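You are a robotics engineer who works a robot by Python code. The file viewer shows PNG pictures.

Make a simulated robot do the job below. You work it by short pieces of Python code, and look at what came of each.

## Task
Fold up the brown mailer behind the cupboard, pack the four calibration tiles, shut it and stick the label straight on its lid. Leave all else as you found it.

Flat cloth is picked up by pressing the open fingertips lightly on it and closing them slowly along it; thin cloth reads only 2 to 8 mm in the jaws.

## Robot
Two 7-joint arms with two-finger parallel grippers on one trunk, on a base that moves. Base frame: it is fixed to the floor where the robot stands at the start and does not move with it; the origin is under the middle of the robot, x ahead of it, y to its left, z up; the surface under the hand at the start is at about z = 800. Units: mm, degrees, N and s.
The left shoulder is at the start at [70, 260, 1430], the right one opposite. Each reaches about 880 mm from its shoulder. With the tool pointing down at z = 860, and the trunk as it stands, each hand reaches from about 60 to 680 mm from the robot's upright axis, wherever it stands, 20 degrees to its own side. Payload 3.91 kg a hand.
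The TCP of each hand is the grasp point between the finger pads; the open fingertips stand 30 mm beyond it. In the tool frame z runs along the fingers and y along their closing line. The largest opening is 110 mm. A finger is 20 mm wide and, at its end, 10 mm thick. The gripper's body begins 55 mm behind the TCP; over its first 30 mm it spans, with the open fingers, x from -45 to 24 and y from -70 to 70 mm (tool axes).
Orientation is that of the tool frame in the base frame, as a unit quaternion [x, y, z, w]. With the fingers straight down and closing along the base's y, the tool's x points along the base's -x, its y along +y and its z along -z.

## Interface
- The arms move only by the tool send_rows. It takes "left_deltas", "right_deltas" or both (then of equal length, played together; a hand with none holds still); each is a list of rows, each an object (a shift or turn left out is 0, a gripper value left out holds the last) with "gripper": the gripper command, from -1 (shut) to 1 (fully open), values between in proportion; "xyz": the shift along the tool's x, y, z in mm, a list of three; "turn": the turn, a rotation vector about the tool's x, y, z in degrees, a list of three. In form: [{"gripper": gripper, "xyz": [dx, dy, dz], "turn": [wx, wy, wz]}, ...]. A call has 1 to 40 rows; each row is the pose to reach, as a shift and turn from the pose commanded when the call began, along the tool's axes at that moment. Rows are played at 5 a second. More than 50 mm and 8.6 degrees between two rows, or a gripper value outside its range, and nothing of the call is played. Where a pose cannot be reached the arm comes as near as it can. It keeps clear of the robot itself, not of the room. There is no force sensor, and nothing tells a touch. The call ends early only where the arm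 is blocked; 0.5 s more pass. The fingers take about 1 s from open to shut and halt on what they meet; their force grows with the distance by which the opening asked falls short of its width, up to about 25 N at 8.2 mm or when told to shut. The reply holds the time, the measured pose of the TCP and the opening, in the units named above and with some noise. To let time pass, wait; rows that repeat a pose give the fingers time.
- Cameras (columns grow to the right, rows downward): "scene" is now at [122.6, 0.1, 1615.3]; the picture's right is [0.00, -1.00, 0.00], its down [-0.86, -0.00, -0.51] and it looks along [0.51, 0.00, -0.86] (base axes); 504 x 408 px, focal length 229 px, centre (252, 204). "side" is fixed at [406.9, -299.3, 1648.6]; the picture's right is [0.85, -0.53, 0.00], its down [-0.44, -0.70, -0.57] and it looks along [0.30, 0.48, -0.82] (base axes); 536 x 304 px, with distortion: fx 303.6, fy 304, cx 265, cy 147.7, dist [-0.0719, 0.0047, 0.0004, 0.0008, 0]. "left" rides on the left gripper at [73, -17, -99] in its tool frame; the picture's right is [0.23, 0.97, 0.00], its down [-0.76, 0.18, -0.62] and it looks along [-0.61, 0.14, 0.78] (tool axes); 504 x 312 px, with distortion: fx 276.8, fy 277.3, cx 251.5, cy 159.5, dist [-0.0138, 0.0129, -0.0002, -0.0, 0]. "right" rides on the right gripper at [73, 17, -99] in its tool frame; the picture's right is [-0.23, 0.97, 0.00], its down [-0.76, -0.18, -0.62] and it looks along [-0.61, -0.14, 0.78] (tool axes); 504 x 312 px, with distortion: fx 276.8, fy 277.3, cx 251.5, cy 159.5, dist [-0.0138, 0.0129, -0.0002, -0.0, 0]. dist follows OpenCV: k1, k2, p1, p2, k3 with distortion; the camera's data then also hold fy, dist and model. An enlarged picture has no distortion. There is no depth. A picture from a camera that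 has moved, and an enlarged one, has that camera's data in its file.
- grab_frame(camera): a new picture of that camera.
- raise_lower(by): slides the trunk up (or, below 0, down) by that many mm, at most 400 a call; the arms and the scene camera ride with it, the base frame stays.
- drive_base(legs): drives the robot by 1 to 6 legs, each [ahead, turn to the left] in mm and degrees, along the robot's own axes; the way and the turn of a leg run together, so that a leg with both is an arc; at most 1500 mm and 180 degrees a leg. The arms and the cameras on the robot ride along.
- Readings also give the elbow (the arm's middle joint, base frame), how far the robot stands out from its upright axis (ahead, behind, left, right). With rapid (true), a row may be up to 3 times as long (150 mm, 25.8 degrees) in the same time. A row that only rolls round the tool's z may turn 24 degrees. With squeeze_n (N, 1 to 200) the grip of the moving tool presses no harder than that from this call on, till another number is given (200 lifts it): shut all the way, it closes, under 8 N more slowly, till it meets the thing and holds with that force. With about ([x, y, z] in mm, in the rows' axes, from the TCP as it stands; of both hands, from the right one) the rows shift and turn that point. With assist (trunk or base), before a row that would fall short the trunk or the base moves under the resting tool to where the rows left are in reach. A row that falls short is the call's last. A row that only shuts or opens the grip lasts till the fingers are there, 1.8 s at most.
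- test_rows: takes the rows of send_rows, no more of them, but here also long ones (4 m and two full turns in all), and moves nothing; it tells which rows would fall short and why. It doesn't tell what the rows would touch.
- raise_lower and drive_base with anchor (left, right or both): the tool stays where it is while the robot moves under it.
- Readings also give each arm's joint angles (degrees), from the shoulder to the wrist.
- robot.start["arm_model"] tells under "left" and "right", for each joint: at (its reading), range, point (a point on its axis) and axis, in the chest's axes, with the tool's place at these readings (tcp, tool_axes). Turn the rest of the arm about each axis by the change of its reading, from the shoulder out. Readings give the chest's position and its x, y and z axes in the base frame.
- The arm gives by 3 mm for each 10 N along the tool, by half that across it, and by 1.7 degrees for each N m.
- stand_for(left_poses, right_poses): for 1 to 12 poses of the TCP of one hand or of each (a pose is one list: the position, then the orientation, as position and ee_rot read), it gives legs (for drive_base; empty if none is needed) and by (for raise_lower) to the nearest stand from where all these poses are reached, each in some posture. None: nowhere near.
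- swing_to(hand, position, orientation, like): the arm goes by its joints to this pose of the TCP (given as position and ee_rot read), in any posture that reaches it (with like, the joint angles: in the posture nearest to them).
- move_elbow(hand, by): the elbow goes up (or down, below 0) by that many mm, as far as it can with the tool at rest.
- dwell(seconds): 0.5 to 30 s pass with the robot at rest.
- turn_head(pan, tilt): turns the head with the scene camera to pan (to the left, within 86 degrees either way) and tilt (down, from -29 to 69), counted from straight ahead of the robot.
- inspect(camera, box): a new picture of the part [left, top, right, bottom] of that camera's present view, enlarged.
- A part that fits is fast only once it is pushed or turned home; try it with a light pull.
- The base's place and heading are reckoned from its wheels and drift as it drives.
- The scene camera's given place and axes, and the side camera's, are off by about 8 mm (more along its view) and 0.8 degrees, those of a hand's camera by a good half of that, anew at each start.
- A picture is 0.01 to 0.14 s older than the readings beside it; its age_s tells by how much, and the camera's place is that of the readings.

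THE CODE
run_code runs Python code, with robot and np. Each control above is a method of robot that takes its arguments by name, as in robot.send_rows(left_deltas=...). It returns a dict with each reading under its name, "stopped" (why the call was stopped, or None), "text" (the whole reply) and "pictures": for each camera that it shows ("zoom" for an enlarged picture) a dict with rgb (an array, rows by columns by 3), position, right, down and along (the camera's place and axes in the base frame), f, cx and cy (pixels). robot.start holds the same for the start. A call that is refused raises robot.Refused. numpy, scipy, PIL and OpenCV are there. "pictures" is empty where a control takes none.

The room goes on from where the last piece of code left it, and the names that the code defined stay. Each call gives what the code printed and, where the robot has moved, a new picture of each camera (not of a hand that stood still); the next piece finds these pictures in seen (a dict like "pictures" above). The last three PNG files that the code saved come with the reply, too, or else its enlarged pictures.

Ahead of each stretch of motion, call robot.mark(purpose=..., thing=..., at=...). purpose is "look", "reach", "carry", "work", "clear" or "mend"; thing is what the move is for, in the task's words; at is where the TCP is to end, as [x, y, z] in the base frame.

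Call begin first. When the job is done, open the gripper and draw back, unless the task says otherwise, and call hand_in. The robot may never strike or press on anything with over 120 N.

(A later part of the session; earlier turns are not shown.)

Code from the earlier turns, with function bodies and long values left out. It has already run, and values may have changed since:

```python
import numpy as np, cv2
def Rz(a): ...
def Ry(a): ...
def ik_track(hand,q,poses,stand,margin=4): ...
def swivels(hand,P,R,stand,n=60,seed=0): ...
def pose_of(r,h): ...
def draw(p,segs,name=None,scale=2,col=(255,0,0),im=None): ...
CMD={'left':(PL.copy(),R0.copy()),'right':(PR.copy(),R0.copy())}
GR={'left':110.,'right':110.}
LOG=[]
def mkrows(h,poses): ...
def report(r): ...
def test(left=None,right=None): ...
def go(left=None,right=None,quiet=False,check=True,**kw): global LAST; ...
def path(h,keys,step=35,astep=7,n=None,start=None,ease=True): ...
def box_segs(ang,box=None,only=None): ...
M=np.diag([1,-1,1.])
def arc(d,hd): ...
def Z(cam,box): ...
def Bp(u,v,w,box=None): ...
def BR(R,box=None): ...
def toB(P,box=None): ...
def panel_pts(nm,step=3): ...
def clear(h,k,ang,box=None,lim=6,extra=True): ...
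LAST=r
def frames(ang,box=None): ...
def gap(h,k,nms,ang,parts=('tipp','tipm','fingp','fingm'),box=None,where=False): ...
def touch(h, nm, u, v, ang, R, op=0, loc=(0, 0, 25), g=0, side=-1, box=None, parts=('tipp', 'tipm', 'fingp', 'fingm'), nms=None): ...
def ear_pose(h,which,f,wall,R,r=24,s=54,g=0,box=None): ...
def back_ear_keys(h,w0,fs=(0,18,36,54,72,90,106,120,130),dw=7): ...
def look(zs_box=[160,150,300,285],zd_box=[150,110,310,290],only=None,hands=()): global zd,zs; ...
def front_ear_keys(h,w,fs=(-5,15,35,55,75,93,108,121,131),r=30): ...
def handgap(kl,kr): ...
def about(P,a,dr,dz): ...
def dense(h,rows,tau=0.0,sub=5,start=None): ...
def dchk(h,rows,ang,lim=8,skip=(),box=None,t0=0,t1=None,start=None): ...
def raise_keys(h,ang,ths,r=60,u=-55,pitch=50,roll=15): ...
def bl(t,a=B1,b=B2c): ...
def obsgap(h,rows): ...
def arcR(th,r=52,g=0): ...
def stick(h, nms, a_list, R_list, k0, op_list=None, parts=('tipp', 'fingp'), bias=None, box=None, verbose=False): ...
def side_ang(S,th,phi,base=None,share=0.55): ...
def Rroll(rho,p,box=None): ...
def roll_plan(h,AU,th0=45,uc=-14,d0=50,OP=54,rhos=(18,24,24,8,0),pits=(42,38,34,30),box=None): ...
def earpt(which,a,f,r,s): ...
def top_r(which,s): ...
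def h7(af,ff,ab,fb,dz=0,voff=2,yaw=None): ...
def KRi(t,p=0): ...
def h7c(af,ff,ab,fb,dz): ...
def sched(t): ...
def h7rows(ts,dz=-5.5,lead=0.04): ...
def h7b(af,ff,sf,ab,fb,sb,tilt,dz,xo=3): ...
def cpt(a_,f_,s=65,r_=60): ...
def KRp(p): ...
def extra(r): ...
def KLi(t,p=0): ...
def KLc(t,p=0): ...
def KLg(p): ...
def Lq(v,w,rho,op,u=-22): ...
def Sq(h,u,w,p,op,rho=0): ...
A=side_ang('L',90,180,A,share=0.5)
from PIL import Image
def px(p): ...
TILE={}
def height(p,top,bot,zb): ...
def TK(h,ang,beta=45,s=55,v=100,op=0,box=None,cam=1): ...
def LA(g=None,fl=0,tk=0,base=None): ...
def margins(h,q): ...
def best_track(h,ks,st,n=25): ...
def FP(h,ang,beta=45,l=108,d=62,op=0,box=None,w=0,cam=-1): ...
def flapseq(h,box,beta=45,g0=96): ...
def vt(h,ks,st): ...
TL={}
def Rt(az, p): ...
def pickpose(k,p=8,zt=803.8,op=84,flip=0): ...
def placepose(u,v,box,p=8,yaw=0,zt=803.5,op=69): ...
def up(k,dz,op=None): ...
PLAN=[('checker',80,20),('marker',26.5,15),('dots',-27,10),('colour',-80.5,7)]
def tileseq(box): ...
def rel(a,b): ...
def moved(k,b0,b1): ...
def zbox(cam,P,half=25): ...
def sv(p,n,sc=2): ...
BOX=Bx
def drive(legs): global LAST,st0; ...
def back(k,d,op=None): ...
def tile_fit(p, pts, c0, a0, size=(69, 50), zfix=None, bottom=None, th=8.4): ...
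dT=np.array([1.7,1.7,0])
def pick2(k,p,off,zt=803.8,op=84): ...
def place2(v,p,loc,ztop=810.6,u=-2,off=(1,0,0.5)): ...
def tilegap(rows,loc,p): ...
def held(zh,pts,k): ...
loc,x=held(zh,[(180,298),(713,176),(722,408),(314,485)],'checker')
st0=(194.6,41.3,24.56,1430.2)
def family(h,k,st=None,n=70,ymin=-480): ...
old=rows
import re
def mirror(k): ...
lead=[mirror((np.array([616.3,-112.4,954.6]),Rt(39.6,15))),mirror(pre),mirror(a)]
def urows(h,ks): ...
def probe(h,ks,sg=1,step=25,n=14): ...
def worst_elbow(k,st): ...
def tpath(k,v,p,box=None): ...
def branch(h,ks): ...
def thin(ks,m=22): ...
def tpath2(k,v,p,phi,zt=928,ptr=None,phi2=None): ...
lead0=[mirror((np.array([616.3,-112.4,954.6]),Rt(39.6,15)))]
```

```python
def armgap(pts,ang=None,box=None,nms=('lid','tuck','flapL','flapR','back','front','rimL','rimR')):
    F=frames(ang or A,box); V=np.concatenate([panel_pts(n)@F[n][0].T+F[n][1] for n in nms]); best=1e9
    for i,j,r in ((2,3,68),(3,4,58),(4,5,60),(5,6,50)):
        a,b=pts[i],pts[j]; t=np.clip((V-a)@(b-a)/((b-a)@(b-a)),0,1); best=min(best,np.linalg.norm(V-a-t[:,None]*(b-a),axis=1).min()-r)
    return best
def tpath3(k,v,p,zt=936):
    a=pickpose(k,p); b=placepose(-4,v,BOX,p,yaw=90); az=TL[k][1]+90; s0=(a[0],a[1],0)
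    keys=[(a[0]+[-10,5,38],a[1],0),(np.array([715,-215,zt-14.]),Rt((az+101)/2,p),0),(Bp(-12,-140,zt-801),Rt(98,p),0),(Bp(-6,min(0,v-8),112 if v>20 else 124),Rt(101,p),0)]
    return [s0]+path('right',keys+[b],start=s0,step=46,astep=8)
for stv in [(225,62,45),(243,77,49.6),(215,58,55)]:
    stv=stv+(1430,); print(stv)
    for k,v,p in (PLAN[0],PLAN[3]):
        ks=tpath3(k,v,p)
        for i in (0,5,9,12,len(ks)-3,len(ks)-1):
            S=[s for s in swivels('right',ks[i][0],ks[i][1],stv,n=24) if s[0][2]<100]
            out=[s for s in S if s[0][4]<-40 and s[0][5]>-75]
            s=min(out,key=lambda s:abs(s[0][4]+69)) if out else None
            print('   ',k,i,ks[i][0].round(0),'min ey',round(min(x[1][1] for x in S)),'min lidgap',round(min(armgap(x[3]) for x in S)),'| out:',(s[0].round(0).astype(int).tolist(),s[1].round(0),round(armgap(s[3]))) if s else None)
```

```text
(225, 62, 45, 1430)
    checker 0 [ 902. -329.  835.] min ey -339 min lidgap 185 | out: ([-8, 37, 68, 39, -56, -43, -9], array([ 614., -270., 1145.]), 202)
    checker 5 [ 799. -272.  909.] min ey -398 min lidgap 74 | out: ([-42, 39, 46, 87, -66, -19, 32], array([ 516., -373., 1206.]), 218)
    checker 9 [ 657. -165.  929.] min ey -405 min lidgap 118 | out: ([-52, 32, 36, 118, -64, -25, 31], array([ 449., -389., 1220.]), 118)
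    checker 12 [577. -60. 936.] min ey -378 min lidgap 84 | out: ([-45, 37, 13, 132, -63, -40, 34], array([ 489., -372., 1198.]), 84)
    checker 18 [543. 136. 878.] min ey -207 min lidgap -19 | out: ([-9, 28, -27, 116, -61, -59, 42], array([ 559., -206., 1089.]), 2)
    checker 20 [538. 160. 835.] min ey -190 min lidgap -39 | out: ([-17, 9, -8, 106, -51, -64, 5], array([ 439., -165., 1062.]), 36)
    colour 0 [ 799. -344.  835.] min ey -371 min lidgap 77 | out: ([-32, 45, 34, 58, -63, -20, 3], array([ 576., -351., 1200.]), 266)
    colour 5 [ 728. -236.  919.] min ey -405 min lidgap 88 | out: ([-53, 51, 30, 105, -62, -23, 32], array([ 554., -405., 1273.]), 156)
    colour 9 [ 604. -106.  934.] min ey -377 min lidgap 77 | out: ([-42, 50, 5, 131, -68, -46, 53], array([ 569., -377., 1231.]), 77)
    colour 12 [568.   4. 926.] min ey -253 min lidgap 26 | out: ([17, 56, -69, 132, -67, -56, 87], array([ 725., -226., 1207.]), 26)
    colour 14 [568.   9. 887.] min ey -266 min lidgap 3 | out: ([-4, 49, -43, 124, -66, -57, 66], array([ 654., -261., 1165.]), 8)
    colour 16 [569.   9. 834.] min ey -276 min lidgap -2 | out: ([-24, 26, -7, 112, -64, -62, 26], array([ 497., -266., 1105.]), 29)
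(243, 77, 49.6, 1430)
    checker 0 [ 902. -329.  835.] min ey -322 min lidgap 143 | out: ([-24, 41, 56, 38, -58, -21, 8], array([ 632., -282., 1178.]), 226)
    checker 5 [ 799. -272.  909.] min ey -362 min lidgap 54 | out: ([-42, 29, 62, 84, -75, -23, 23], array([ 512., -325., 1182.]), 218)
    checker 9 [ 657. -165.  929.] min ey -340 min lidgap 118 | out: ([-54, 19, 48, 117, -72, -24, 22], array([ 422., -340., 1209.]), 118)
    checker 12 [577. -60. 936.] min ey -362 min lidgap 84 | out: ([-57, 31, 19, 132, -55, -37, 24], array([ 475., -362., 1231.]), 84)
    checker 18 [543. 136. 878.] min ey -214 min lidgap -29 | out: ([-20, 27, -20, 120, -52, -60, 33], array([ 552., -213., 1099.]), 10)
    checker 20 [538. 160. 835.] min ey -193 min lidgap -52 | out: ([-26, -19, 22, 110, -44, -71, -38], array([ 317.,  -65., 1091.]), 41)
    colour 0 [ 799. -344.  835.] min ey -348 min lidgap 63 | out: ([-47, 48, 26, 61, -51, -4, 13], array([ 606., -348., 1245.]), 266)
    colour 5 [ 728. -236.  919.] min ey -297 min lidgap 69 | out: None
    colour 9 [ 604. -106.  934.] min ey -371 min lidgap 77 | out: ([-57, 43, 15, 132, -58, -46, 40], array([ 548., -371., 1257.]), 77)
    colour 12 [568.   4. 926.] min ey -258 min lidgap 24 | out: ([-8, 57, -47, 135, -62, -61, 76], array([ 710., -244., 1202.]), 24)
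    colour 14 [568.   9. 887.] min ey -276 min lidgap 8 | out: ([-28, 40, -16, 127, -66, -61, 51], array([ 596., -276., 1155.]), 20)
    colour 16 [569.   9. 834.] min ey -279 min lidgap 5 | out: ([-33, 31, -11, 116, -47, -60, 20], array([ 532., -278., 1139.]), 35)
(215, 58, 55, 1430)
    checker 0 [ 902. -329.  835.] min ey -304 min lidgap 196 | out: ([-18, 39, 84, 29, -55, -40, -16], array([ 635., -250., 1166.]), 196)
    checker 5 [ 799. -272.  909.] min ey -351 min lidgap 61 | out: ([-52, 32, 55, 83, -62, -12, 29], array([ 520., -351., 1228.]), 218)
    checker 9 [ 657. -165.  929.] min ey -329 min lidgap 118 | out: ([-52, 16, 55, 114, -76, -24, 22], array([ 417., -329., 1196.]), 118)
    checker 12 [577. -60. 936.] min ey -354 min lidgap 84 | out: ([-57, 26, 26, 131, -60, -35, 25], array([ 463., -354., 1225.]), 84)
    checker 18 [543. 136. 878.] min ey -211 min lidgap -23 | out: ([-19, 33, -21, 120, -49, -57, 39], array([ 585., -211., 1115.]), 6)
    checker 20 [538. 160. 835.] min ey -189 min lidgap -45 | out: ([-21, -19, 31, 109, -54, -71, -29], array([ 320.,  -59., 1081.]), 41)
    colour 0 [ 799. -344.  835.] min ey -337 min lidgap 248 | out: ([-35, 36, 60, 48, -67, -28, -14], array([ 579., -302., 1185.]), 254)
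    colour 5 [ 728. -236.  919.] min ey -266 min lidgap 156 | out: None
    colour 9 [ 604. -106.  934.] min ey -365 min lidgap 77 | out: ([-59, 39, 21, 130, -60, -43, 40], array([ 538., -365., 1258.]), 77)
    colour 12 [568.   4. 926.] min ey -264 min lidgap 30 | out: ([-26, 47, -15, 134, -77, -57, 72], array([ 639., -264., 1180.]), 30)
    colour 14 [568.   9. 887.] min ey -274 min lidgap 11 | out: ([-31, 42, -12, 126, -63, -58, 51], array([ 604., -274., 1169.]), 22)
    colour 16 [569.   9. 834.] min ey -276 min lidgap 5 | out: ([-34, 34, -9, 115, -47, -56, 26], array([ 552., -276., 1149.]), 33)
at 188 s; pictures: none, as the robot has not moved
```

```python
def adv(st,d,hd):
    x,y=arc(d+1e-6,hd+1e-6)[:2]; v=Rz(st[2])@[x,y,0]; return (st[0]+v[0],st[1]+v[1],st[2]+hd,st[3])
q=np.array(LAST['right_joint angles'])
for f in np.linspace(0,1,8):
    s=adv(st0,42*f,22*f); o=ik_track('right',q,[CMD['right']],s)[-1]; q=o[0]; print(np.round(s),q.round(0),o[1].round(0),round(o[2]))
Sn=s
b=place2(80.5,20,loc,u=-14)
s0=(CMD['right'][0],CMD['right'][1],0)
rows=path('right',[(np.array([705,-215,927.]),Rt(66,20),0),(Bp(-22,-135,136),Rt(95,20),0),(Bp(-17,0,112),Rt(101,20),0),(b[0]+BR(np.eye(3))@[0,-6,26],b[1],0),b],step=44,astep=7.5)
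o=ik_track('right',q,[k[:2] for k in rows],Sn)
for k,x in list(zip(rows,o))[1::2]: print(k[0].round(0),x[0].round(0),x[1].round(0),round(armgap(x[3])))
dchk('right',rows,A,lim=20)
def mirror(k,stv=None):
    stv=stv or st0; p=Rz(-stv[2])@(np.asarray(k[0],float)-[stv[0],stv[1],0]); R=Rz(-stv[2])@k[1]
    return (Rz(st0[2])@M@p+[st0[0],st0[1],0],Rz(st0[2])@M@R@M)
for k,v,p in PLAN:
    ks=tpath3(k,v,p); ks=thin(ks,12); ks=[back(ks[0],42)]+ks+ks[::-1][1:]
    print(k,robot.test_rows(left_deltas=urows('left',[mirror((np.array([616.3,-200,940]),Rt(50,15)),Sn)]+[mirror(x,Sn) for x in ks]))['text'][:200])
# left hand's sweep
for f in (0.5,1):
    s=adv(st0,42*f,22*f); print('left',(Rz(s[2]-st0[2])@(CMD['left'][0]-[st0[0],st0[1],0])+[s[0],s[1],0]).round(0))
```

```text
[ 195.   41.   25. 1430.] [ -2.  48.   6.  82. -69. -28.  40.] [ 505. -414. 1178.] 0
[ 200.   44.   28. 1430.] [-10.  49.  12.  85. -67. -26.  41.] [ 507. -417. 1187.] 0
[ 205.   47.   31. 1430.] [-19.  50.  18.  87. -65. -24.  42.] [ 509. -418. 1196.] 0
[ 210.   50.   34. 1430.] [-27.  49.  24.  89. -63. -22.  42.] [ 510. -416. 1205.] 0
[ 215.   54.   37. 1430.] [-34.  48.  30.  90. -62. -20.  41.] [ 511. -412. 1213.] 0
[ 220.   57.   40. 1430.] [-41.  45.  35.  91. -60. -18.  40.] [ 511. -405. 1221.] 0
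[ 224.   61.   43. 1430.] [-46.  42.  40.  91. -59. -16.  39.] [ 511. -397. 1230.] 0
[ 229.   66.   47. 1430.] [-51.  39.  44.  90. -58. -14.  37.] [ 512. -387. 1238.] 0
[ 742. -245.  922.] [-55.  36.  43. 101. -58. -16.  35.] [ 483. -392. 1243.] 185
[ 690. -201.  928.] [-57.  33.  40. 112. -59. -20.  33.] [ 458. -393. 1244.] 146
[ 629. -145.  933.] [-57.  30.  34. 123. -60. -28.  30.] [ 437. -387. 1235.] 111
[577. -79. 937.] [-52.  29.  22. 132. -63. -38.  30.] [ 441. -368. 1207.] 96
[553.  -4. 934.] [-38.  31.   7. 134. -71. -49.  41.] [ 487. -324. 1156.] 81
[542.  75. 917.] [-21.  27.  -8. 129. -79. -58.  51.] [ 521. -247. 1103.] 26
[531. 136. 883.] [-17.  18. -12. 118. -70. -64.  35.] [ 492. -193. 1075.] 17
[527. 157. 835.] [-18.  16. -17. 108. -44. -61.  11.] [ 476. -188. 1072.] 41
right closest (mm,row,lag): {'tipp/base': (1.0, 16.0, 0), 'tipm/base': (1.0, 16.0, 0), 'house/front': (11.0, 16.0, 0), 'tipp/table': (3.0, 16.0, 0), 'tipm/table': (3.0, 16.0, 0)}
checker every row is in reach
marker every row is in reach
dots every row is in reach
colour every row is in reach
left [428. 560. 949.]
left [342. 606. 949.]
at 188 s; pictures: scene, side
```

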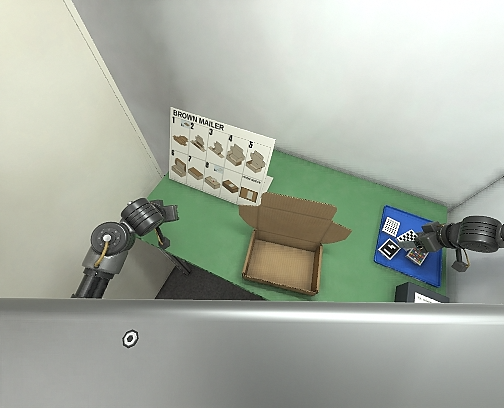

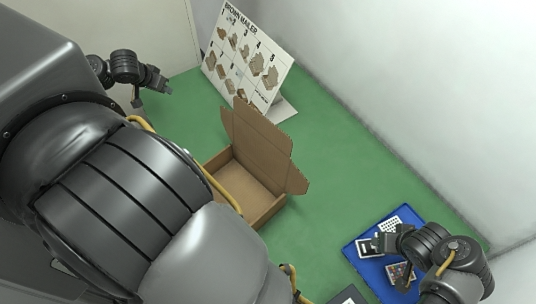

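```python
def drive(legs):
    global LAST,st0
    o=LAST; old={h:pose_of(o,h) for h in CMD}
    r=robot.drive_base(legs=legs); LAST=r; LOG.append(r)
    hd=lambda x:np.degrees(np.arctan2(x['chest axes'][0][1],x['chest axes'][0][0]))
    Rr=Rz(hd(r)-hd(o))
    for h in CMD: CMD[h]=(pose_of(r,h)[0]-Rr@(old[h][0]-CMD[h][0]),Rr@CMD[h][1])
    c=r['chest position']; st0=(c[0],c[1],hd(r),c[2]); print(np.round(st0,1)); report(r); print(r['stands out']); extra(r); return r
GR['right']=0
Rr=Rz(22); Pn=Rr@(CMD['right'][0]-[st0[0],st0[1],0])+[Sn[0],Sn[1],0]; print(Pn.round(0),clear('right',(Pn,Rr@CMD['right'][1],69),A,lim=80))
robot.mark(purpose='mend',thing='checker calibration tile',at=[float(v) for v in Pn])
r=drive([[42,22]])
```

```text
[898.  -7. 913.] []
[ 226.3   63.3   46.6 1431.8]
left at [339.6 605.2 951.6] off cmd [-1.5 -0.5  1.5] rot off [ 0.1 -0.5 -0.1] open 26.1 q [ -1.  19.  -9. 111. -31. -77.  57.] elbow [  17.  394. 1076.]
right at [895.   -5.9 913.7] off cmd [0. 0. 0.] rot off [ 0.   0.1 -0.1] open 69.2 q [ -2.  48.   6.  82. -69. -28.  41.] elbow [ 684. -236. 1181.]
t 189.8 stopped None chest [226.3, 63.3, 1431.8]
[497.0, 284.0, 447.0, 672.0]
[]
at 190 s; pictures: scene, right, left, side
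```

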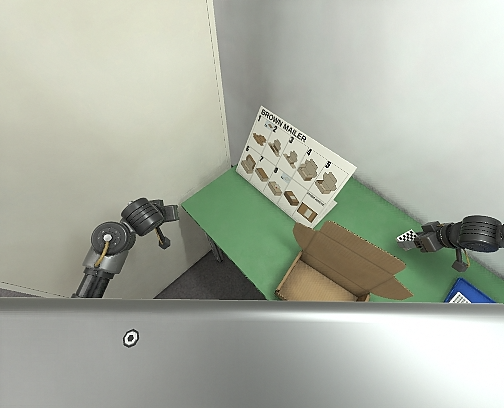

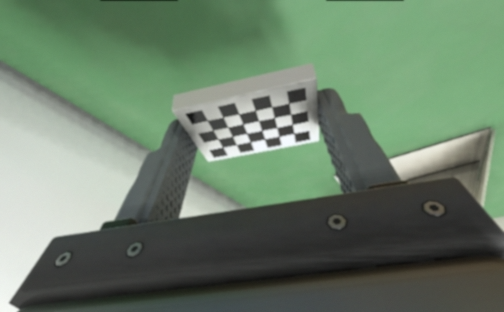

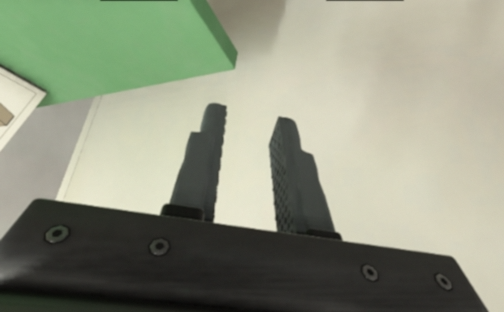

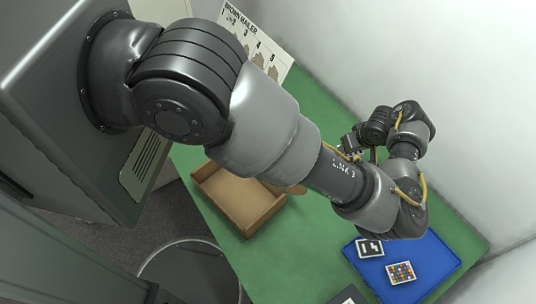

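```python
zb=Z('scene',[272,212,420,305]); im=draw(zb,box_segs(A,BOX,only=['base','front','back','lid','tuck','flapL','flapR','rimL','rimR'])); Image.fromarray(im).save('t2.png')
TF=lambda f,R:Rz(BOX['yaw'])@Ry(-f)@Rz(-BOX['yaw'])@R
b=place2(80.5,20,loc,u=-10)
rows=path('right',[(np.array([790,-135,922.]),Rt(80,20),0),(np.array([680,-160,930.]),TF(3,Rt(88,20)),0),(Bp(-6,-125,136),TF(8,Rt(98,20)),0),(Bp(-6,0,112),TF(9,Rt(101,20)),0),(b[0]+BR(np.eye(3))@[0,-5,22],TF(2,b[1]),0),up(b,8)],step=44,astep=7.5)
q=np.array(LAST['right_joint angles']); o=ik_track('right',q,[k[:2] for k in rows],st0)
for k,x in list(zip(rows,o))[1::2]: print(k[0].round(0),x[0].round(0),x[1].round(0),round(armgap(x[3])),worst_elbow(k,st0))
dchk('right',rows,A,lim=45); print(tilegap(rows,loc,20),len(rows),test(right=rows+[b])[:200])
print([branch('right',thin(rows[:n],18)) for n in range(2,len(rows)+1,3)])
```

```text
[868. -61. 916.] [-14.  50.  13.  87. -67. -23.  38.] [ 658. -288. 1195.] 134 -324
[ 825. -112.  919.] [-29.  50.  22.  94. -65. -19.  35.] [ 618. -334. 1213.] 122 -363
[ 766. -144.  924.] [-42.  46.  30. 103. -63. -19.  30.] [ 564. -368. 1227.] 111 -394
[ 684. -160.  930.] [-54.  37.  34. 115. -59. -21.  22.] [ 488. -392. 1241.] 112 -418
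[ 621. -118.  934.] [-55.  30.  29. 125. -57. -30.  18.] [ 442. -384. 1228.] 97 -417
[577. -36. 937.] [-47.  26.  17. 133. -58. -46.  18.] [ 432. -347. 1180.] 89 -387
[560.  40. 928.] [-35.  21.   5. 133. -62. -59.  21.] [ 444. -289. 1126.] 78 -333
[547. 104. 907.] [-27.  14.  -2. 126. -60. -67.  15.] [ 431. -225. 1089.] 59 -273
[534. 148. 865.] [-22.   9.  -6. 114. -51. -67.   6.] [ 428. -182. 1073.] 52 -224
right closest (mm,row,lag): {'house/flapR': (38.0, 11.5, 0.18), 'tipp/outR': (25.0, 13.0, 0.18), 'tipm/outR': (27.0, 12.25, 0), 'tipp/rimR': (24.0, 13.25, 0.18), 'tipm/rimR': (26.0, 13.25, 0.18), 'tipp/inR': (24.0, 13.25, 0.18), 'tipm/inR': (26.0, 13.25, 0.18), 'tipp/fearR': (35.0, 13.25, 0.18), 'tipm/bearR': (38.0, 13.25, 0.18), 'tipm/fearR': (41.0, 12.25, 0), 'tipp/bearR': (40.0, 13.25, 0.18), 'tipp/base': (9.0, 19.0, 0), 'tipm/base': (9.0, 19.0, 0), 'house/front': (18.0, 19.0, 0), 'tipp/inL': (24.0, 19.0, 0), 'tipm/inL': (24.0, 19.0, 0), 'tipp/table': (11.0, 19.0, 0), 'tipm/table': (11.0, 19.0, 0), 'tipp/fearL': (27.0, 19.0, 0), 'tipm/fearL': (27.0, 19.0, 0), 'tipm/bearL': (28.0, 19.0, 0), 'house/lid': (40.0, 19.0, 0), 'tipp/bearL': (32.0, 19.0, 0), 'tipp/outL': (30.0, 19.0, 0), 'tipm/outL': (30.0, 19.0, 0), 'fingp/rimL': (43.0, 18.5, 0), 'fingm/rimL': (43.0, 18.5, 0), 'fingp/inL': (33.0, 19.0, 0), 'fingm/inL': (33.0, 19.0, 0), 'cam/front': (37.0, 19.0, 0), 'fingp/fearL': (36.0, 19.0, 0), 'fingm/fearL': (36.0, 19.0, 0), 'fingm/bearL': (36.0, 19.0, 0), 'tipp/rimL': (45.0, 18.25, 0), 'tipm/rimL': (45.0, 18.25, 0), 'fingp/outL': (39.0, 19.0, 0), 'fingm/outL': (39.0, 19.0, 0), 'fingp/base': (35.0, 19.0, 0), 'fingm/base': (35.0, 19.0, 0), 'house/back': (41.0, 19.0, 0), 'fingp/bearL': (41.0, 19.0, 0), 'fingp/table': (37.0, 19.0, 0), 'fingm/table': (37.0, 19.0, 0)}
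(11, 'B', np.float64(10.75), 0.18) 19 every row is in reach
['143', '146', '155', '155', '159', '175']
at 190 s; pictures: scene, side, t2.png
```

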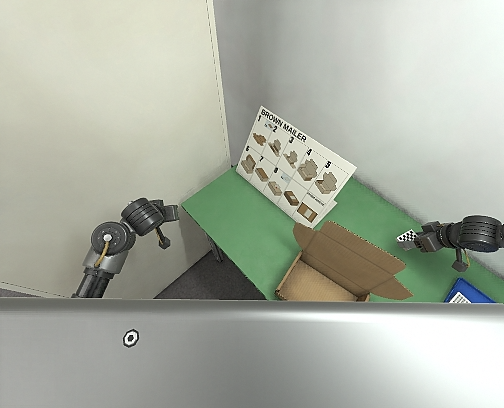

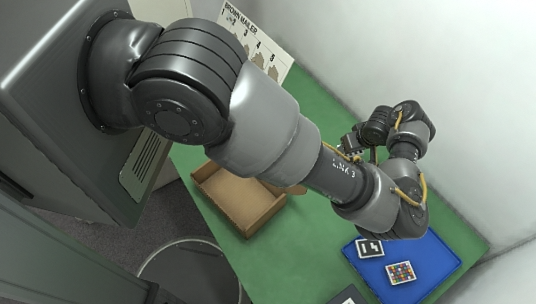

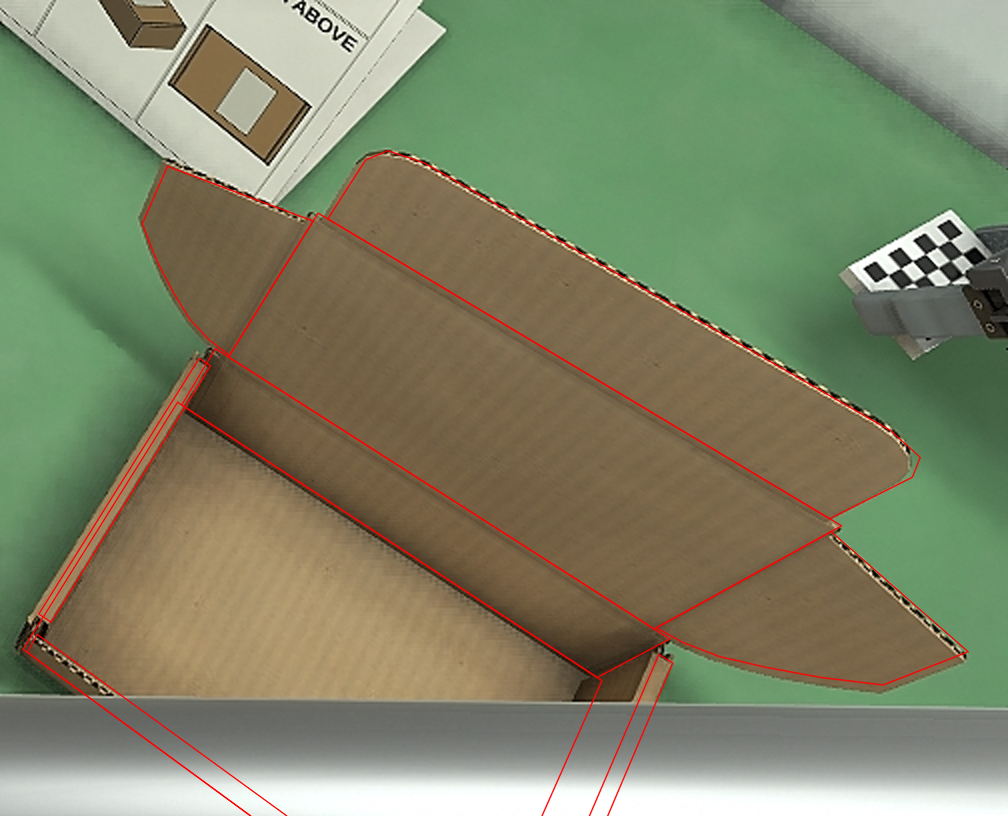

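```python
robot.mark(purpose='carry',thing='checker calibration tile',at=[float(v) for v in b[0]])
r=go(right=rows)
P,R=pose_of(r,'right'); print('low tip edge',(P+R@[10,0,30]).round(1),'tile in box',toB(P+R@loc).round(1))
zh=Z('right',[60,0,460,250]); im=draw(zh,box_segs(A,BOX,only=['base','inL','front','back'])); Image.fromarray(im).save('t3.png')
```

```text
left at [340.5 604.9 950.3] off cmd [-0.6 -0.8  0.2] rot off [ 0.1 -0.5 -0.1] open 26.1 q [ -1.  19.  -9. 111. -31. -77.  57.] elbow [  17.  392. 1072.]
right at [532.1 159.1 844.8] off cmd [0.7 1.1 2.3] rot off [-0.2  0.2 -0.1] open 69.2 q [-19.   8.  -7. 109. -53. -65.   8.] elbow [ 439. -165. 1065.]
t 194.1 stopped None chest [226.7, 63.5, 1430.4]
low tip edge [531.8 159.8 813.2] tile in box [-9.6 81.6 19.4]
at 194 s; pictures: scene, right, side, t3.png
```

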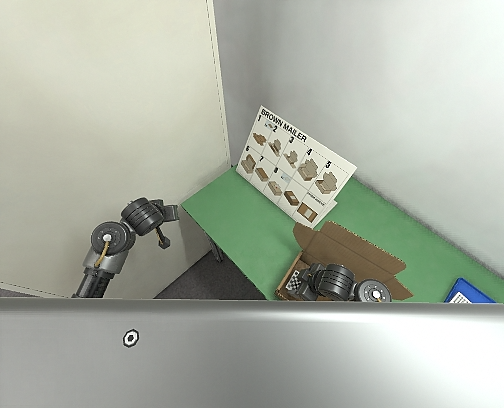

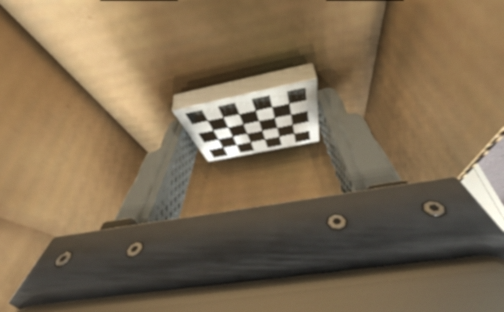

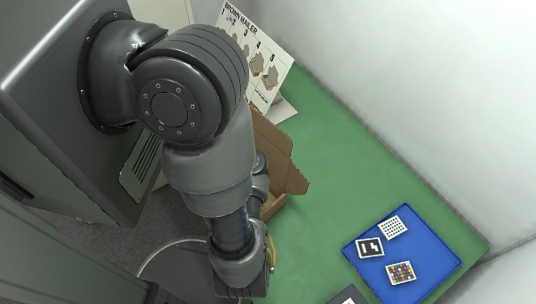

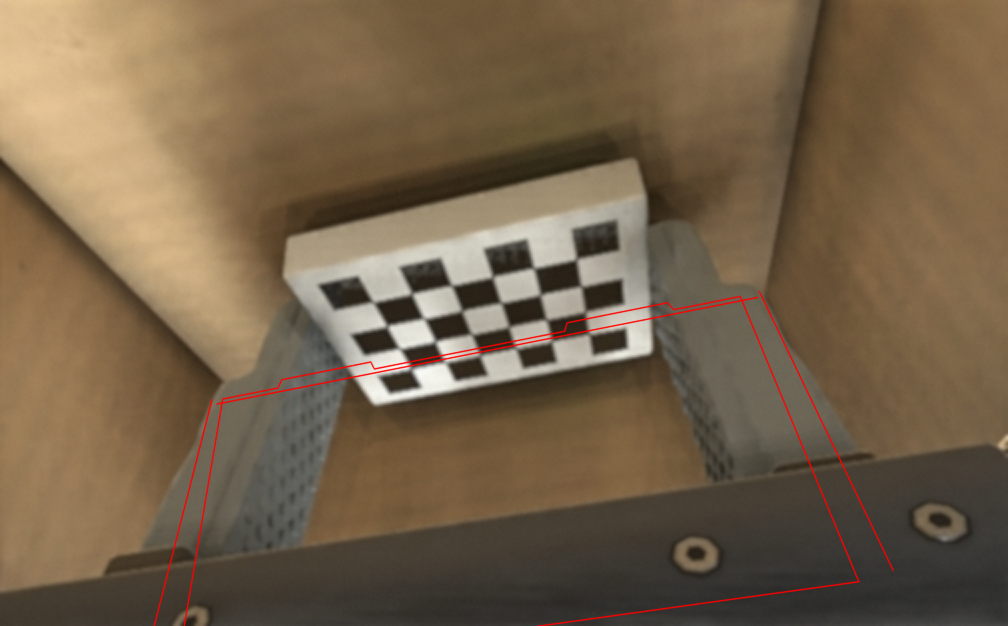

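```python
def OFF(h='right'): return pose_of(LAST,h)[0]-CMD[h][0]
def setdown(v,p,loc,u=-10):
    b=place2(v,p,loc,u=u,ztop=810.3,off=OFF())
    rows=[up(b,3),b,(b[0],b[1],82)]
    r=go(right=rows,quiet=True); P,R=pose_of(r,'right'); print('tile in box',toB(P+R@loc).round(1),'open',r['right_opening'],'off',OFF().round(1)); return b
b=setdown(82,20,loc)
zh=Z('right',[60,0,460,250]); sv(zh,'t3.png')
def summary(rows,lim=22,t0=3):
    q=np.array(LAST['right_joint angles']); o=ik_track('right',q,[k[:2] for k in rows],st0)
    print(len(rows),'rows; elbow y min',round(min(x[1][1] for x in o)),'worst',min(worst_elbow(k,st0) for k in rows),'lid gap',round(min(armgap(x[3]) for x in o)),'err',round(max(x[2] for x in o)),'q end',o[-1][0].round(0),'q range',np.array([x[0] for x in o]).min(0).round(0),np.array([x[0] for x in o]).max(0).round(0))
    dchk('right',rows,A,lim=lim,t0=t0); print(obsgap('right',rows),test(right=rows)[:200])
def to_tile(k,p,v0,p0,op=84):
    a=pick2(k,p,OFF(),op=op); pre=back(a,42); c=CMD['right']; az=TL[k][1]+90
    keys=[(c[0]+BR(np.eye(3))@[0,-7,26],TF(2,c[1]),82)]
    if v0>20: keys+=[(Bp(-6,min(0,v0-45),114),TF(8,Rt(100,p0)),82)]
    else: keys+=[(Bp(-6,v0-22,120 if v0<-50 else 112),TF(6,Rt(100,p0*0.7+p*0.3)),82)]
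    keys+=[(Bp(-6,-135 if v0>-50 else -160,132),TF(7,Rt(94,(p+p0)/2)),op),(np.array([700,-190,915.]),TF(2,Rt((az+90)/2,p)),op),pre]
    return path('right',keys,step=45,astep=7.5),a
rows,a=to_tile('marker',15,82,20,op=83); summary(rows)
```

```text
tile in box [-8.1 82.2 10.3] open 82.2 off [2.1 1.6 3.3]
15 rows; elbow y min -384 worst -416 lid gap 48 err 0 q end [-45.  40.  37.  86. -59. -18.  25.] q range [-52.  10.  -8.  86. -67. -68.   7.] [-21.  40.  38. 134. -51. -18.  28.]
right closest (mm,row,lag): {'tipp/rimR': (16.0, 7.25, 0.18), 'tipp/inR': (16.0, 7.25, 0.18), 'tipp/fearR': (20.0, 7.25, 0.18), 'tipp/outR': (16.0, 7.5, 0.18), 'tipp/front': (21.0, 3.0, 0.18), 'fingp/front': (17.0, 3.0, 0.18)}
{'disp': (64, 'cam'), 'tray': (26, 'tipp'), 'card': (158, 'fingm'), 'label': (75, 'cam')} every row is in reach
at 195 s; pictures: scene, right, side, t3.png
```

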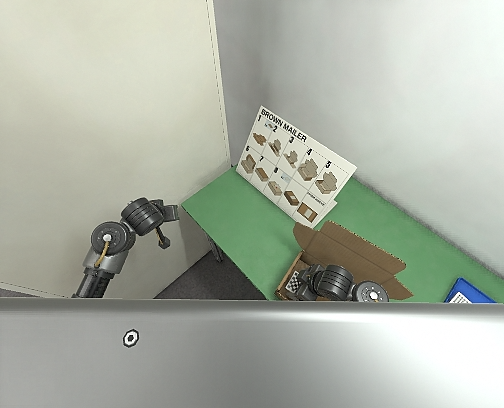

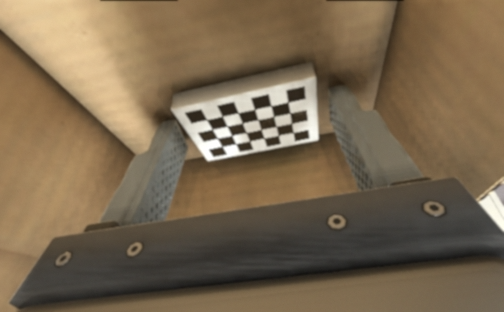

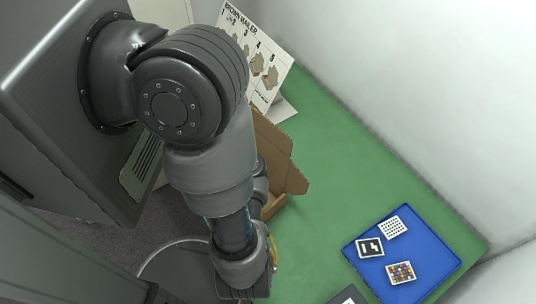

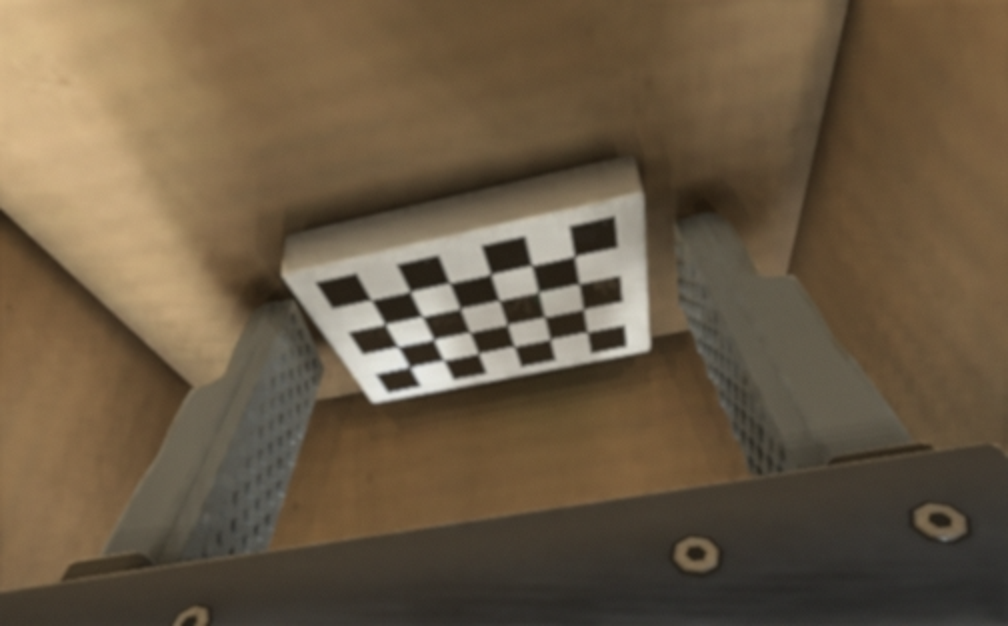

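```python
robot.mark(purpose='reach',thing='marker calibration tile',at=[float(v) for v in a[0]])
r=go(right=rows); print(r['stands out'])
def tview(box=[90,0,430,215]):
    global zh
    zh=Z('right',box); im=draw(zh,[(C[i]+dT,C[(i+1)%4]+dT) for C in TILE.values() for i in range(4)]); Image.fromarray(im).save('t3.png')
tview()
```

```text
left at [340.6 604.6 950.5] off cmd [-0.5 -1.1  0.4] rot off [ 0.1 -0.5 -0.1] open 26.1 q [ -1.  19.  -9. 111. -31. -77.  57.] elbow [  17.  394. 1069.]
right at [ 767.  -261.6  873.7] off cmd [-1.  -0.4  1.1] rot off [ 0.1  0.2 -0.1] open 82.2 q [-47.  41.  36.  87. -58. -17.  27.] elbow [ 527. -377. 1225.]
t 198.8 stopped None chest [227.8, 64.0, 1431.2]
[498.0, 284.0, 446.0, 715.0]
at 199 s; pictures: scene, right, side, t3.png
```

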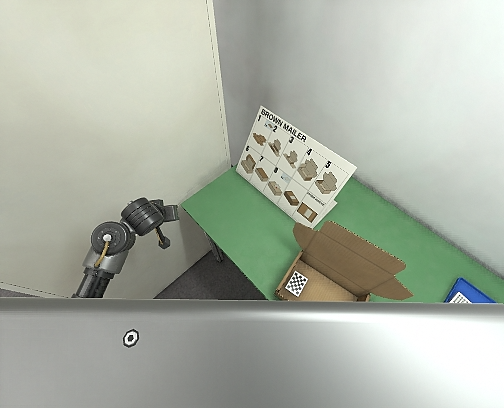

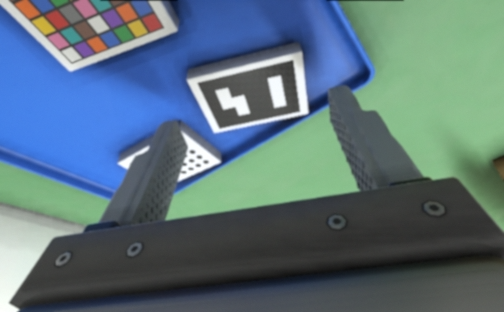

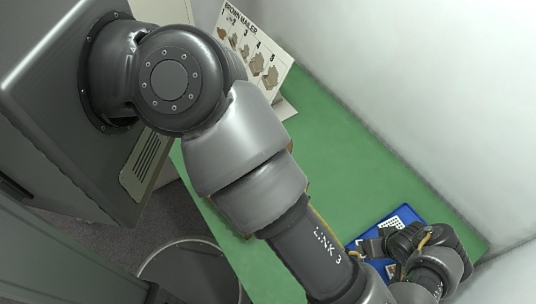

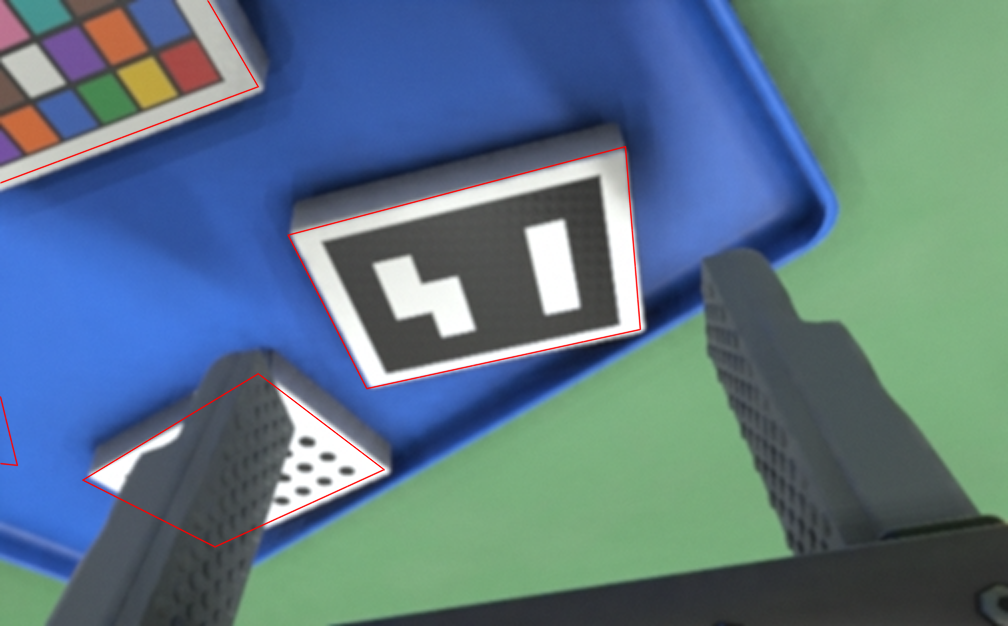

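```python
def grab(k,p,pts=None,zt=803.8):
    if pts is not None:
        x=tile_fit(zh,pts,TL[k][0]+dT,TL[k][1],size=(69,49.7),zfix=811.2); TL[k]=(np.array([x[0],x[1],811.2])-dT,x[3])
    a=pick2(k,p,OFF(),zt=zt,op=GR['right'])
    rows=path('right',[a],n=3)+[(a[0],a[1],0)]
    r=go(right=rows,squeeze_n=18,quiet=True)
    P,R=pose_of(r,'right'); print('open',r['right_opening'],'low tip edge',(P+R@[10,0,30]).round(1),'off',OFF().round(1),r['right_joint angles'],r['right_elbow'])
    return R.T@(TL[k][0]+dT-P)
loc=grab('marker',15,[(291,236),(627,148),(645,333),(368,389)]); print(loc.round(1))
zh=Z('right',[130,30,390,200]); sv(zh,'t3.png')
def to_box(k,v,p,loc,u=-10,dz=0):
    b=place2(v,p,loc,u=u,ztop=810.3+dz,off=(1.5,1.2,2.6)); c=CMD['right']; az=TL[k][1]+90
    keys=[(c[0]+[-8,3,38],c[1],0),(np.array([700,-190,922.]),TF(2,Rt((az+92)/2,p)),0),(Bp(-6,-140,135),TF(7,Rt(97,p)),0)]
    if v>0: keys+=[(Bp(-6,v-50,120),TF(8,Rt(101,p)),0),(b[0]+BR(np.eye(3))@[0,-5,24],TF(2,b[1]),0)]
    elif v>-50: keys+=[(Bp(-6,v-18,118),TF(7,Rt(101,p)),0),(b[0]+BR(np.eye(3))@[0,-3,24],TF(2,b[1]),0)]
    else: keys+=[(Bp(-6,v+2,122),TF(6,Rt(101,p)),0),(b[0]+BR(np.eye(3))@[0,2,45],TF(2,b[1]),0)]
    return path('right',keys+[up(b,7)],step=45,astep=7.5),b
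rows,b=to_box('marker',28,15,loc); summary(rows); print(tilegap(rows,loc,15))
```

```text
tile [ 778.7 -241.7  812.   -26.2] res 3.6
open 69.1 low tip edge [ 775.3 -249.8  803.4] off [-0.1  0.   0.7] [-40.1, 40.4, 29.2, 79.0, -54.1, -16.8, 21.6] [539.7, -353.5, 1200.7]
[-0.5  0.6 24.8]
15 rows; elbow y min -391 worst -418 lid gap 25 err 0 q end [-19.  19. -14. 110. -54. -63.  19.] q range [-54.  19. -14.  85. -78. -69.  19.] [-19.  41.  37. 135. -54. -18.  51.]
right closest (mm,row,lag): {'tipp/base': (5.0, 15.0, 0), 'tipm/base': (5.0, 15.0, 0), 'tipp/table': (7.0, 15.0, 0), 'tipm/table': (7.0, 15.0, 0), 'house/front': (17.0, 15.0, 0)}
{'disp': (56, 'cam'), 'tray': (15, 'tipp'), 'card': (181, 'house'), 'label': (70, 'cam')} every row is in reach
(14, 'B', np.float64(8.0), 0.18)
at 201 s; pictures: scene, right, side, t3.png
```

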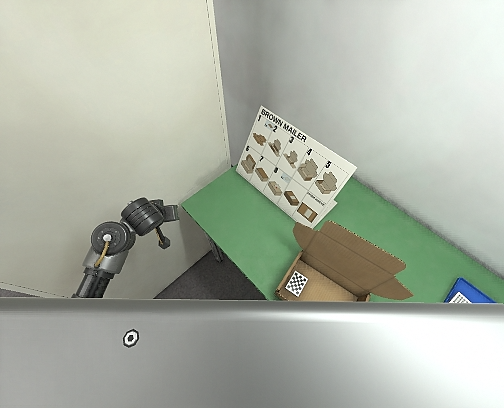

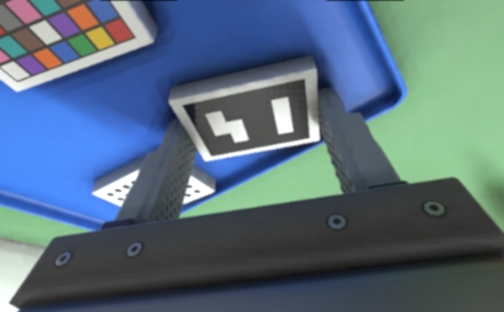

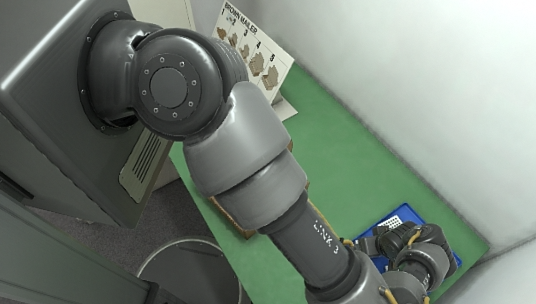

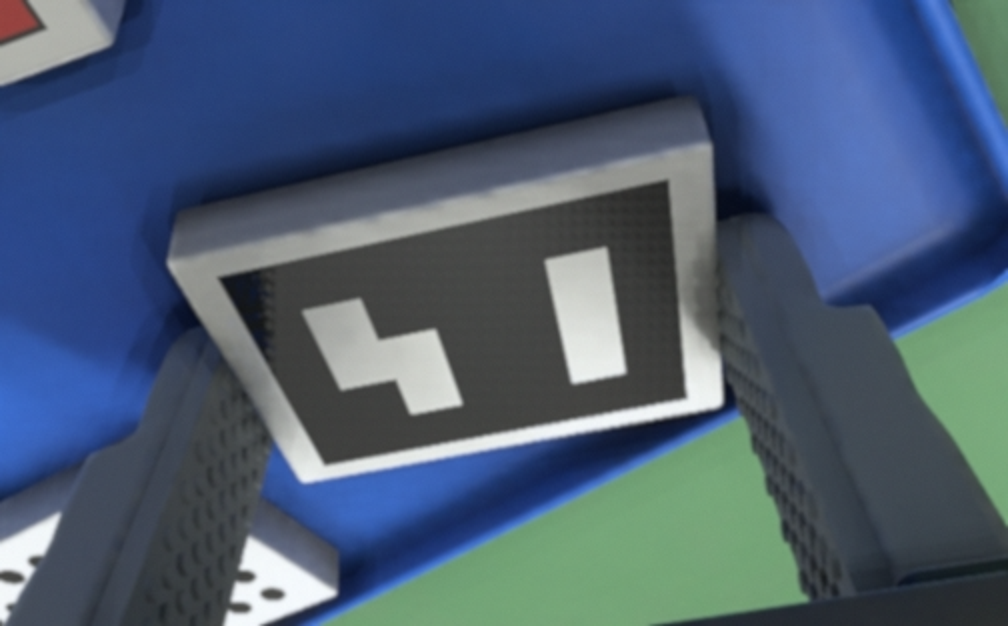

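```python
loc,x=held(zh,[(169,264),(712,143),(723,404),(303,483)],'marker'); print(loc.round(1))
rows,b=to_box('marker',27.5,15,loc)
rows=rows+[up(b,1.5),b,(b[0],b[1],82)]
robot.mark(purpose='carry',thing='marker calibration tile',at=[float(v) for v in b[0]])
r=go(right=rows); P,R=pose_of(r,'right'); print('tile in box',toB(P+R@loc).round(1))
zh=Z('right',[60,0,460,250]); sv(zh,'t3.png')
def to_tile(k,p,v0,p0,op=84,off=(-0.3,0,0.9)):
    a=pick2(k,p,off,op=op); pre=back(a,42); c=CMD['right']; az=TL[k][1]+90
    keys=[(c[0]+BR(np.eye(3))@[0,-4,28],TF(2,c[1]),82)]
    if v0>20: keys+=[(Bp(-6,min(0,v0-55),122),TF(8,Rt(100,p0)),82)]
    else: keys+=[(Bp(-6,v0-18,124),TF(6,Rt(100,p0*0.7+p*0.3)),82)]
    keys+=[(Bp(-6,-140,134),TF(7,Rt(94,(p+p0)/2)),op),(np.array([700,-190,918.]),TF(2,Rt((az+90)/2,p)),op),pre]
    return path('right',keys,step=45,astep=7.5),a
rows,a=to_tile('dots',10,27.5,15,op=83); summary(rows)
```

```text
tile [ 778.4 -241.9  811.2  -26.5] res 4.0
[-0.2  0.7 24.7]
left at [340.4 604.  950.5] off cmd [-0.7 -1.7  0.4] rot off [ 0.1 -0.6 -0.1] open 26.1 q [ -1.  19.  -9. 111. -31. -76.  57.] elbow [  13.  394. 1073.]
right at [540.4 111.4 834. ] off cmd [-0.1  1.6  2.5] rot off [-0.1  0.   0. ] open 82.3 q [-14.  29. -28. 110. -47. -60.  29.] elbow [ 548. -221. 1095.]
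t 204.8 stopped None chest [225.8, 64.0, 1431.4]
tile in box [-12.3  28.2   9.2]
16 rows; elbow y min -407 worst -415 lid gap 20 err 0 q end [-27.  63.   3.  66. -54.  -2.  19.] q range [-61.  30. -27.  66. -67. -68.  19.] [-14.  63.  23. 135. -42.  -2.  54.]
right closest (mm,row,lag): {'tipp/outR': (18.0, 6.5, 0.18), 'tipp/rimR': (17.0, 6.5, 0.18), 'tipp/inR': (18.0, 6.25, 0.18), 'tipp/front': (22.0, 3.0, 0.18), 'fingp/front': (19.0, 3.0, 0.18), 'tipp/fearR': (21.0, 6.5, 0.18)}
{'disp': (81, 'fingp'), 'tray': (29, 'tipp'), 'card': (181, 'tipm'), 'label': (110, 'fingp')} every row is in reach
at 205 s; pictures: scene, right, side, t3.png
```

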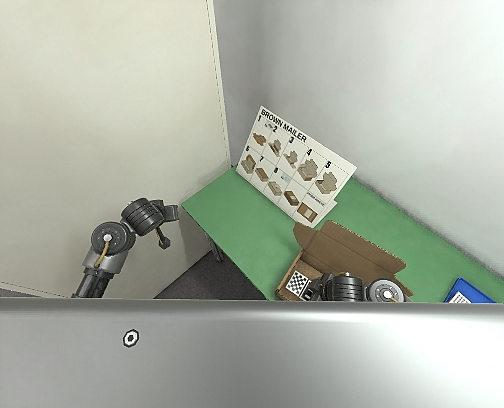

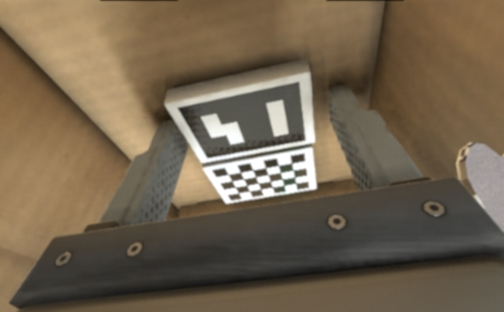

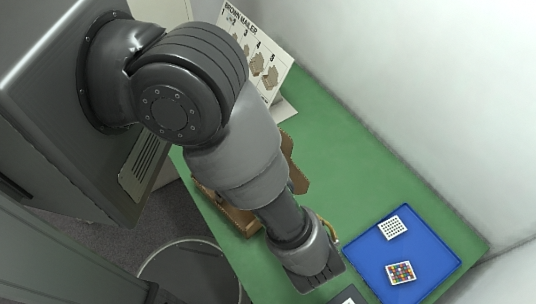

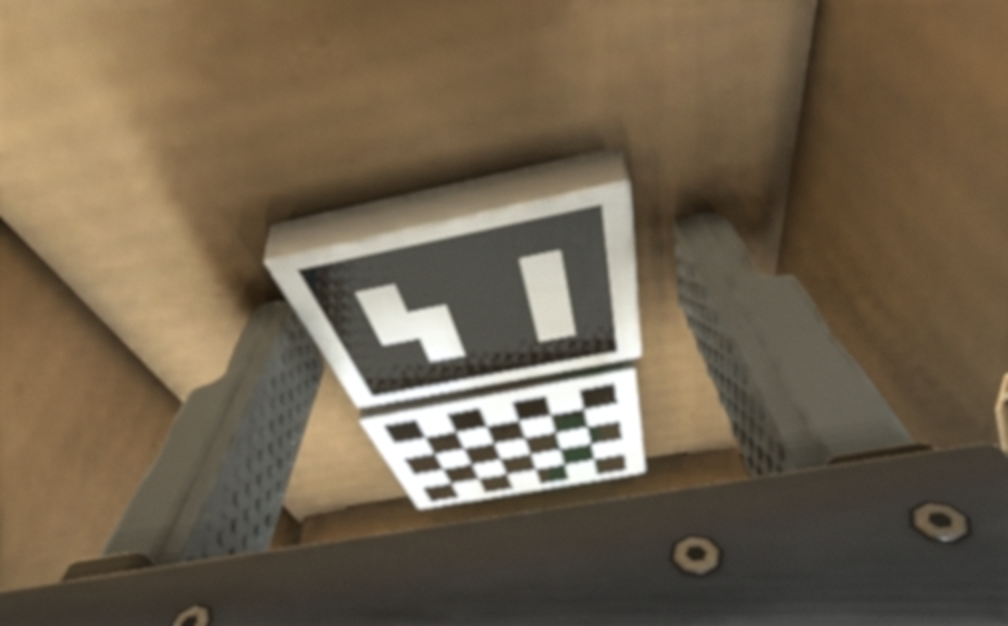

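```python
def to_tile(k,p,v0,p0,op=84,off=(-0.3,0,0.9),pt_=2):
    a=pick2(k,p,off,op=op); pre=back(a,42); c=CMD['right']; az=TL[k][1]+90
    keys=[(c[0]+BR(np.eye(3))@[0,-4,28],TF(2,c[1]),82)]
    if v0>20: keys+=[(Bp(-8,min(0,v0-55),122),TF(8,Rt(100,p0*0.7)),82)]
    else: keys+=[(Bp(-8,v0-18,124),TF(7,Rt(100,p0*0.7)),82)]
    keys+=[(Bp(-8,-140,134),TF(7,Rt(94,pt_+2)),op),(np.array([690,-145,915.]),TF(0,Rt((az+95)/2,pt_)),op),(np.array([690,-145,915.])*0.45+pre[0]*0.55+[14,14,2],Rt((3*az+95)/4,(p+pt_)/2),op),pre]
    return path('right',keys,step=45,astep=7.5),a
for pt_ in (2,-5):
    rows,a=to_tile('dots',10,27.5,15,op=83,pt_=pt_); summary(rows,lim=30)
```

```text
16 rows; elbow y min -324 worst -391 lid gap 14 err 0 q end [-12.  78. -44.  72. -26.  11.  43.] q range [-18.  30. -76.  72. -80. -70.  33.] [ 21.  84. -26. 136. -25.  11. 107.]
right closest (mm,row,lag): {'tipp/front': (21.0, 3.0, 0.18), 'tipp/rimR': (18.0, 6.25, 0.18), 'tipp/inR': (18.0, 6.25, 0.18), 'tipp/fearR': (22.0, 6.25, 0.18), 'tipp/outR': (18.0, 6.5, 0.18), 'tipm/rimR': (28.0, 6.0, 0.18), 'tipm/inR': (28.0, 6.0, 0.18), 'tipm/flapR': (22.0, 8.25, 0.18), 'fingm/flapR': (18.0, 8.25, 0.18), 'mountm/flapR': (22.0, 8.5, 0.18), 'house/flapR': (19.0, 8.5, 0.18), 'sidebox/flapR': (23.0, 9.5, 0.18), 'tipp/tray': (29.0, 16.0, 0), 'tipm/tray': (29.0, 16.0, 0), 'fingp/front': (18.0, 3.0, 0.18), 'tipm/outR': (29.0, 6.25, 0.18)}
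{'disp': (122, 'tipp'), 'tray': (29, 'tipp'), 'card': (181, 'tipm'), 'label': (137, 'cam')} every row is in reach
16 rows; elbow y min -294 worst -379 lid gap 14 err 0 q end [  30.   81. -102.   73.  -10.   14.   55.] q range [ -14.   30. -120.   73.  -80.  -69.   33.] [ 48.  84. -26. 137. -10.  14. 140.]
right closest (mm,row,lag): {'tipp/front': (21.0, 3.0, 0.18), 'tipp/rimR': (18.0, 6.25, 0.18), 'tipp/inR': (18.0, 6.25, 0.18), 'tipp/fearR': (22.0, 6.25, 0.18), 'tipp/outR': (19.0, 6.25, 0.18), 'tipm/flapR': (23.0, 8.25, 0.18), 'fingm/flapR': (18.0, 8.25, 0.18), 'mountm/flapR': (18.0, 8.5, 0.18), 'house/flapR': (13.0, 8.75, 0.18), 'sidebox/flapR': (15.0, 9.75, 0.18), 'tipp/tray': (29.0, 16.0, 0), 'tipm/tray': (29.0, 16.0, 0), 'fingp/front': (18.0, 3.0, 0.18), 'tipm/outR': (29.0, 6.25, 0.18), 'tipm/rimR': (28.0, 6.0, 0.18), 'tipm/inR': (28.0, 6.0, 0.18)}
{'disp': (119, 'tipp'), 'tray': (29, 'tipp'), 'card': (181, 'tipm'), 'label': (147, 'tipp')} every row is in reach
at 205 s; pictures: scene, side
```

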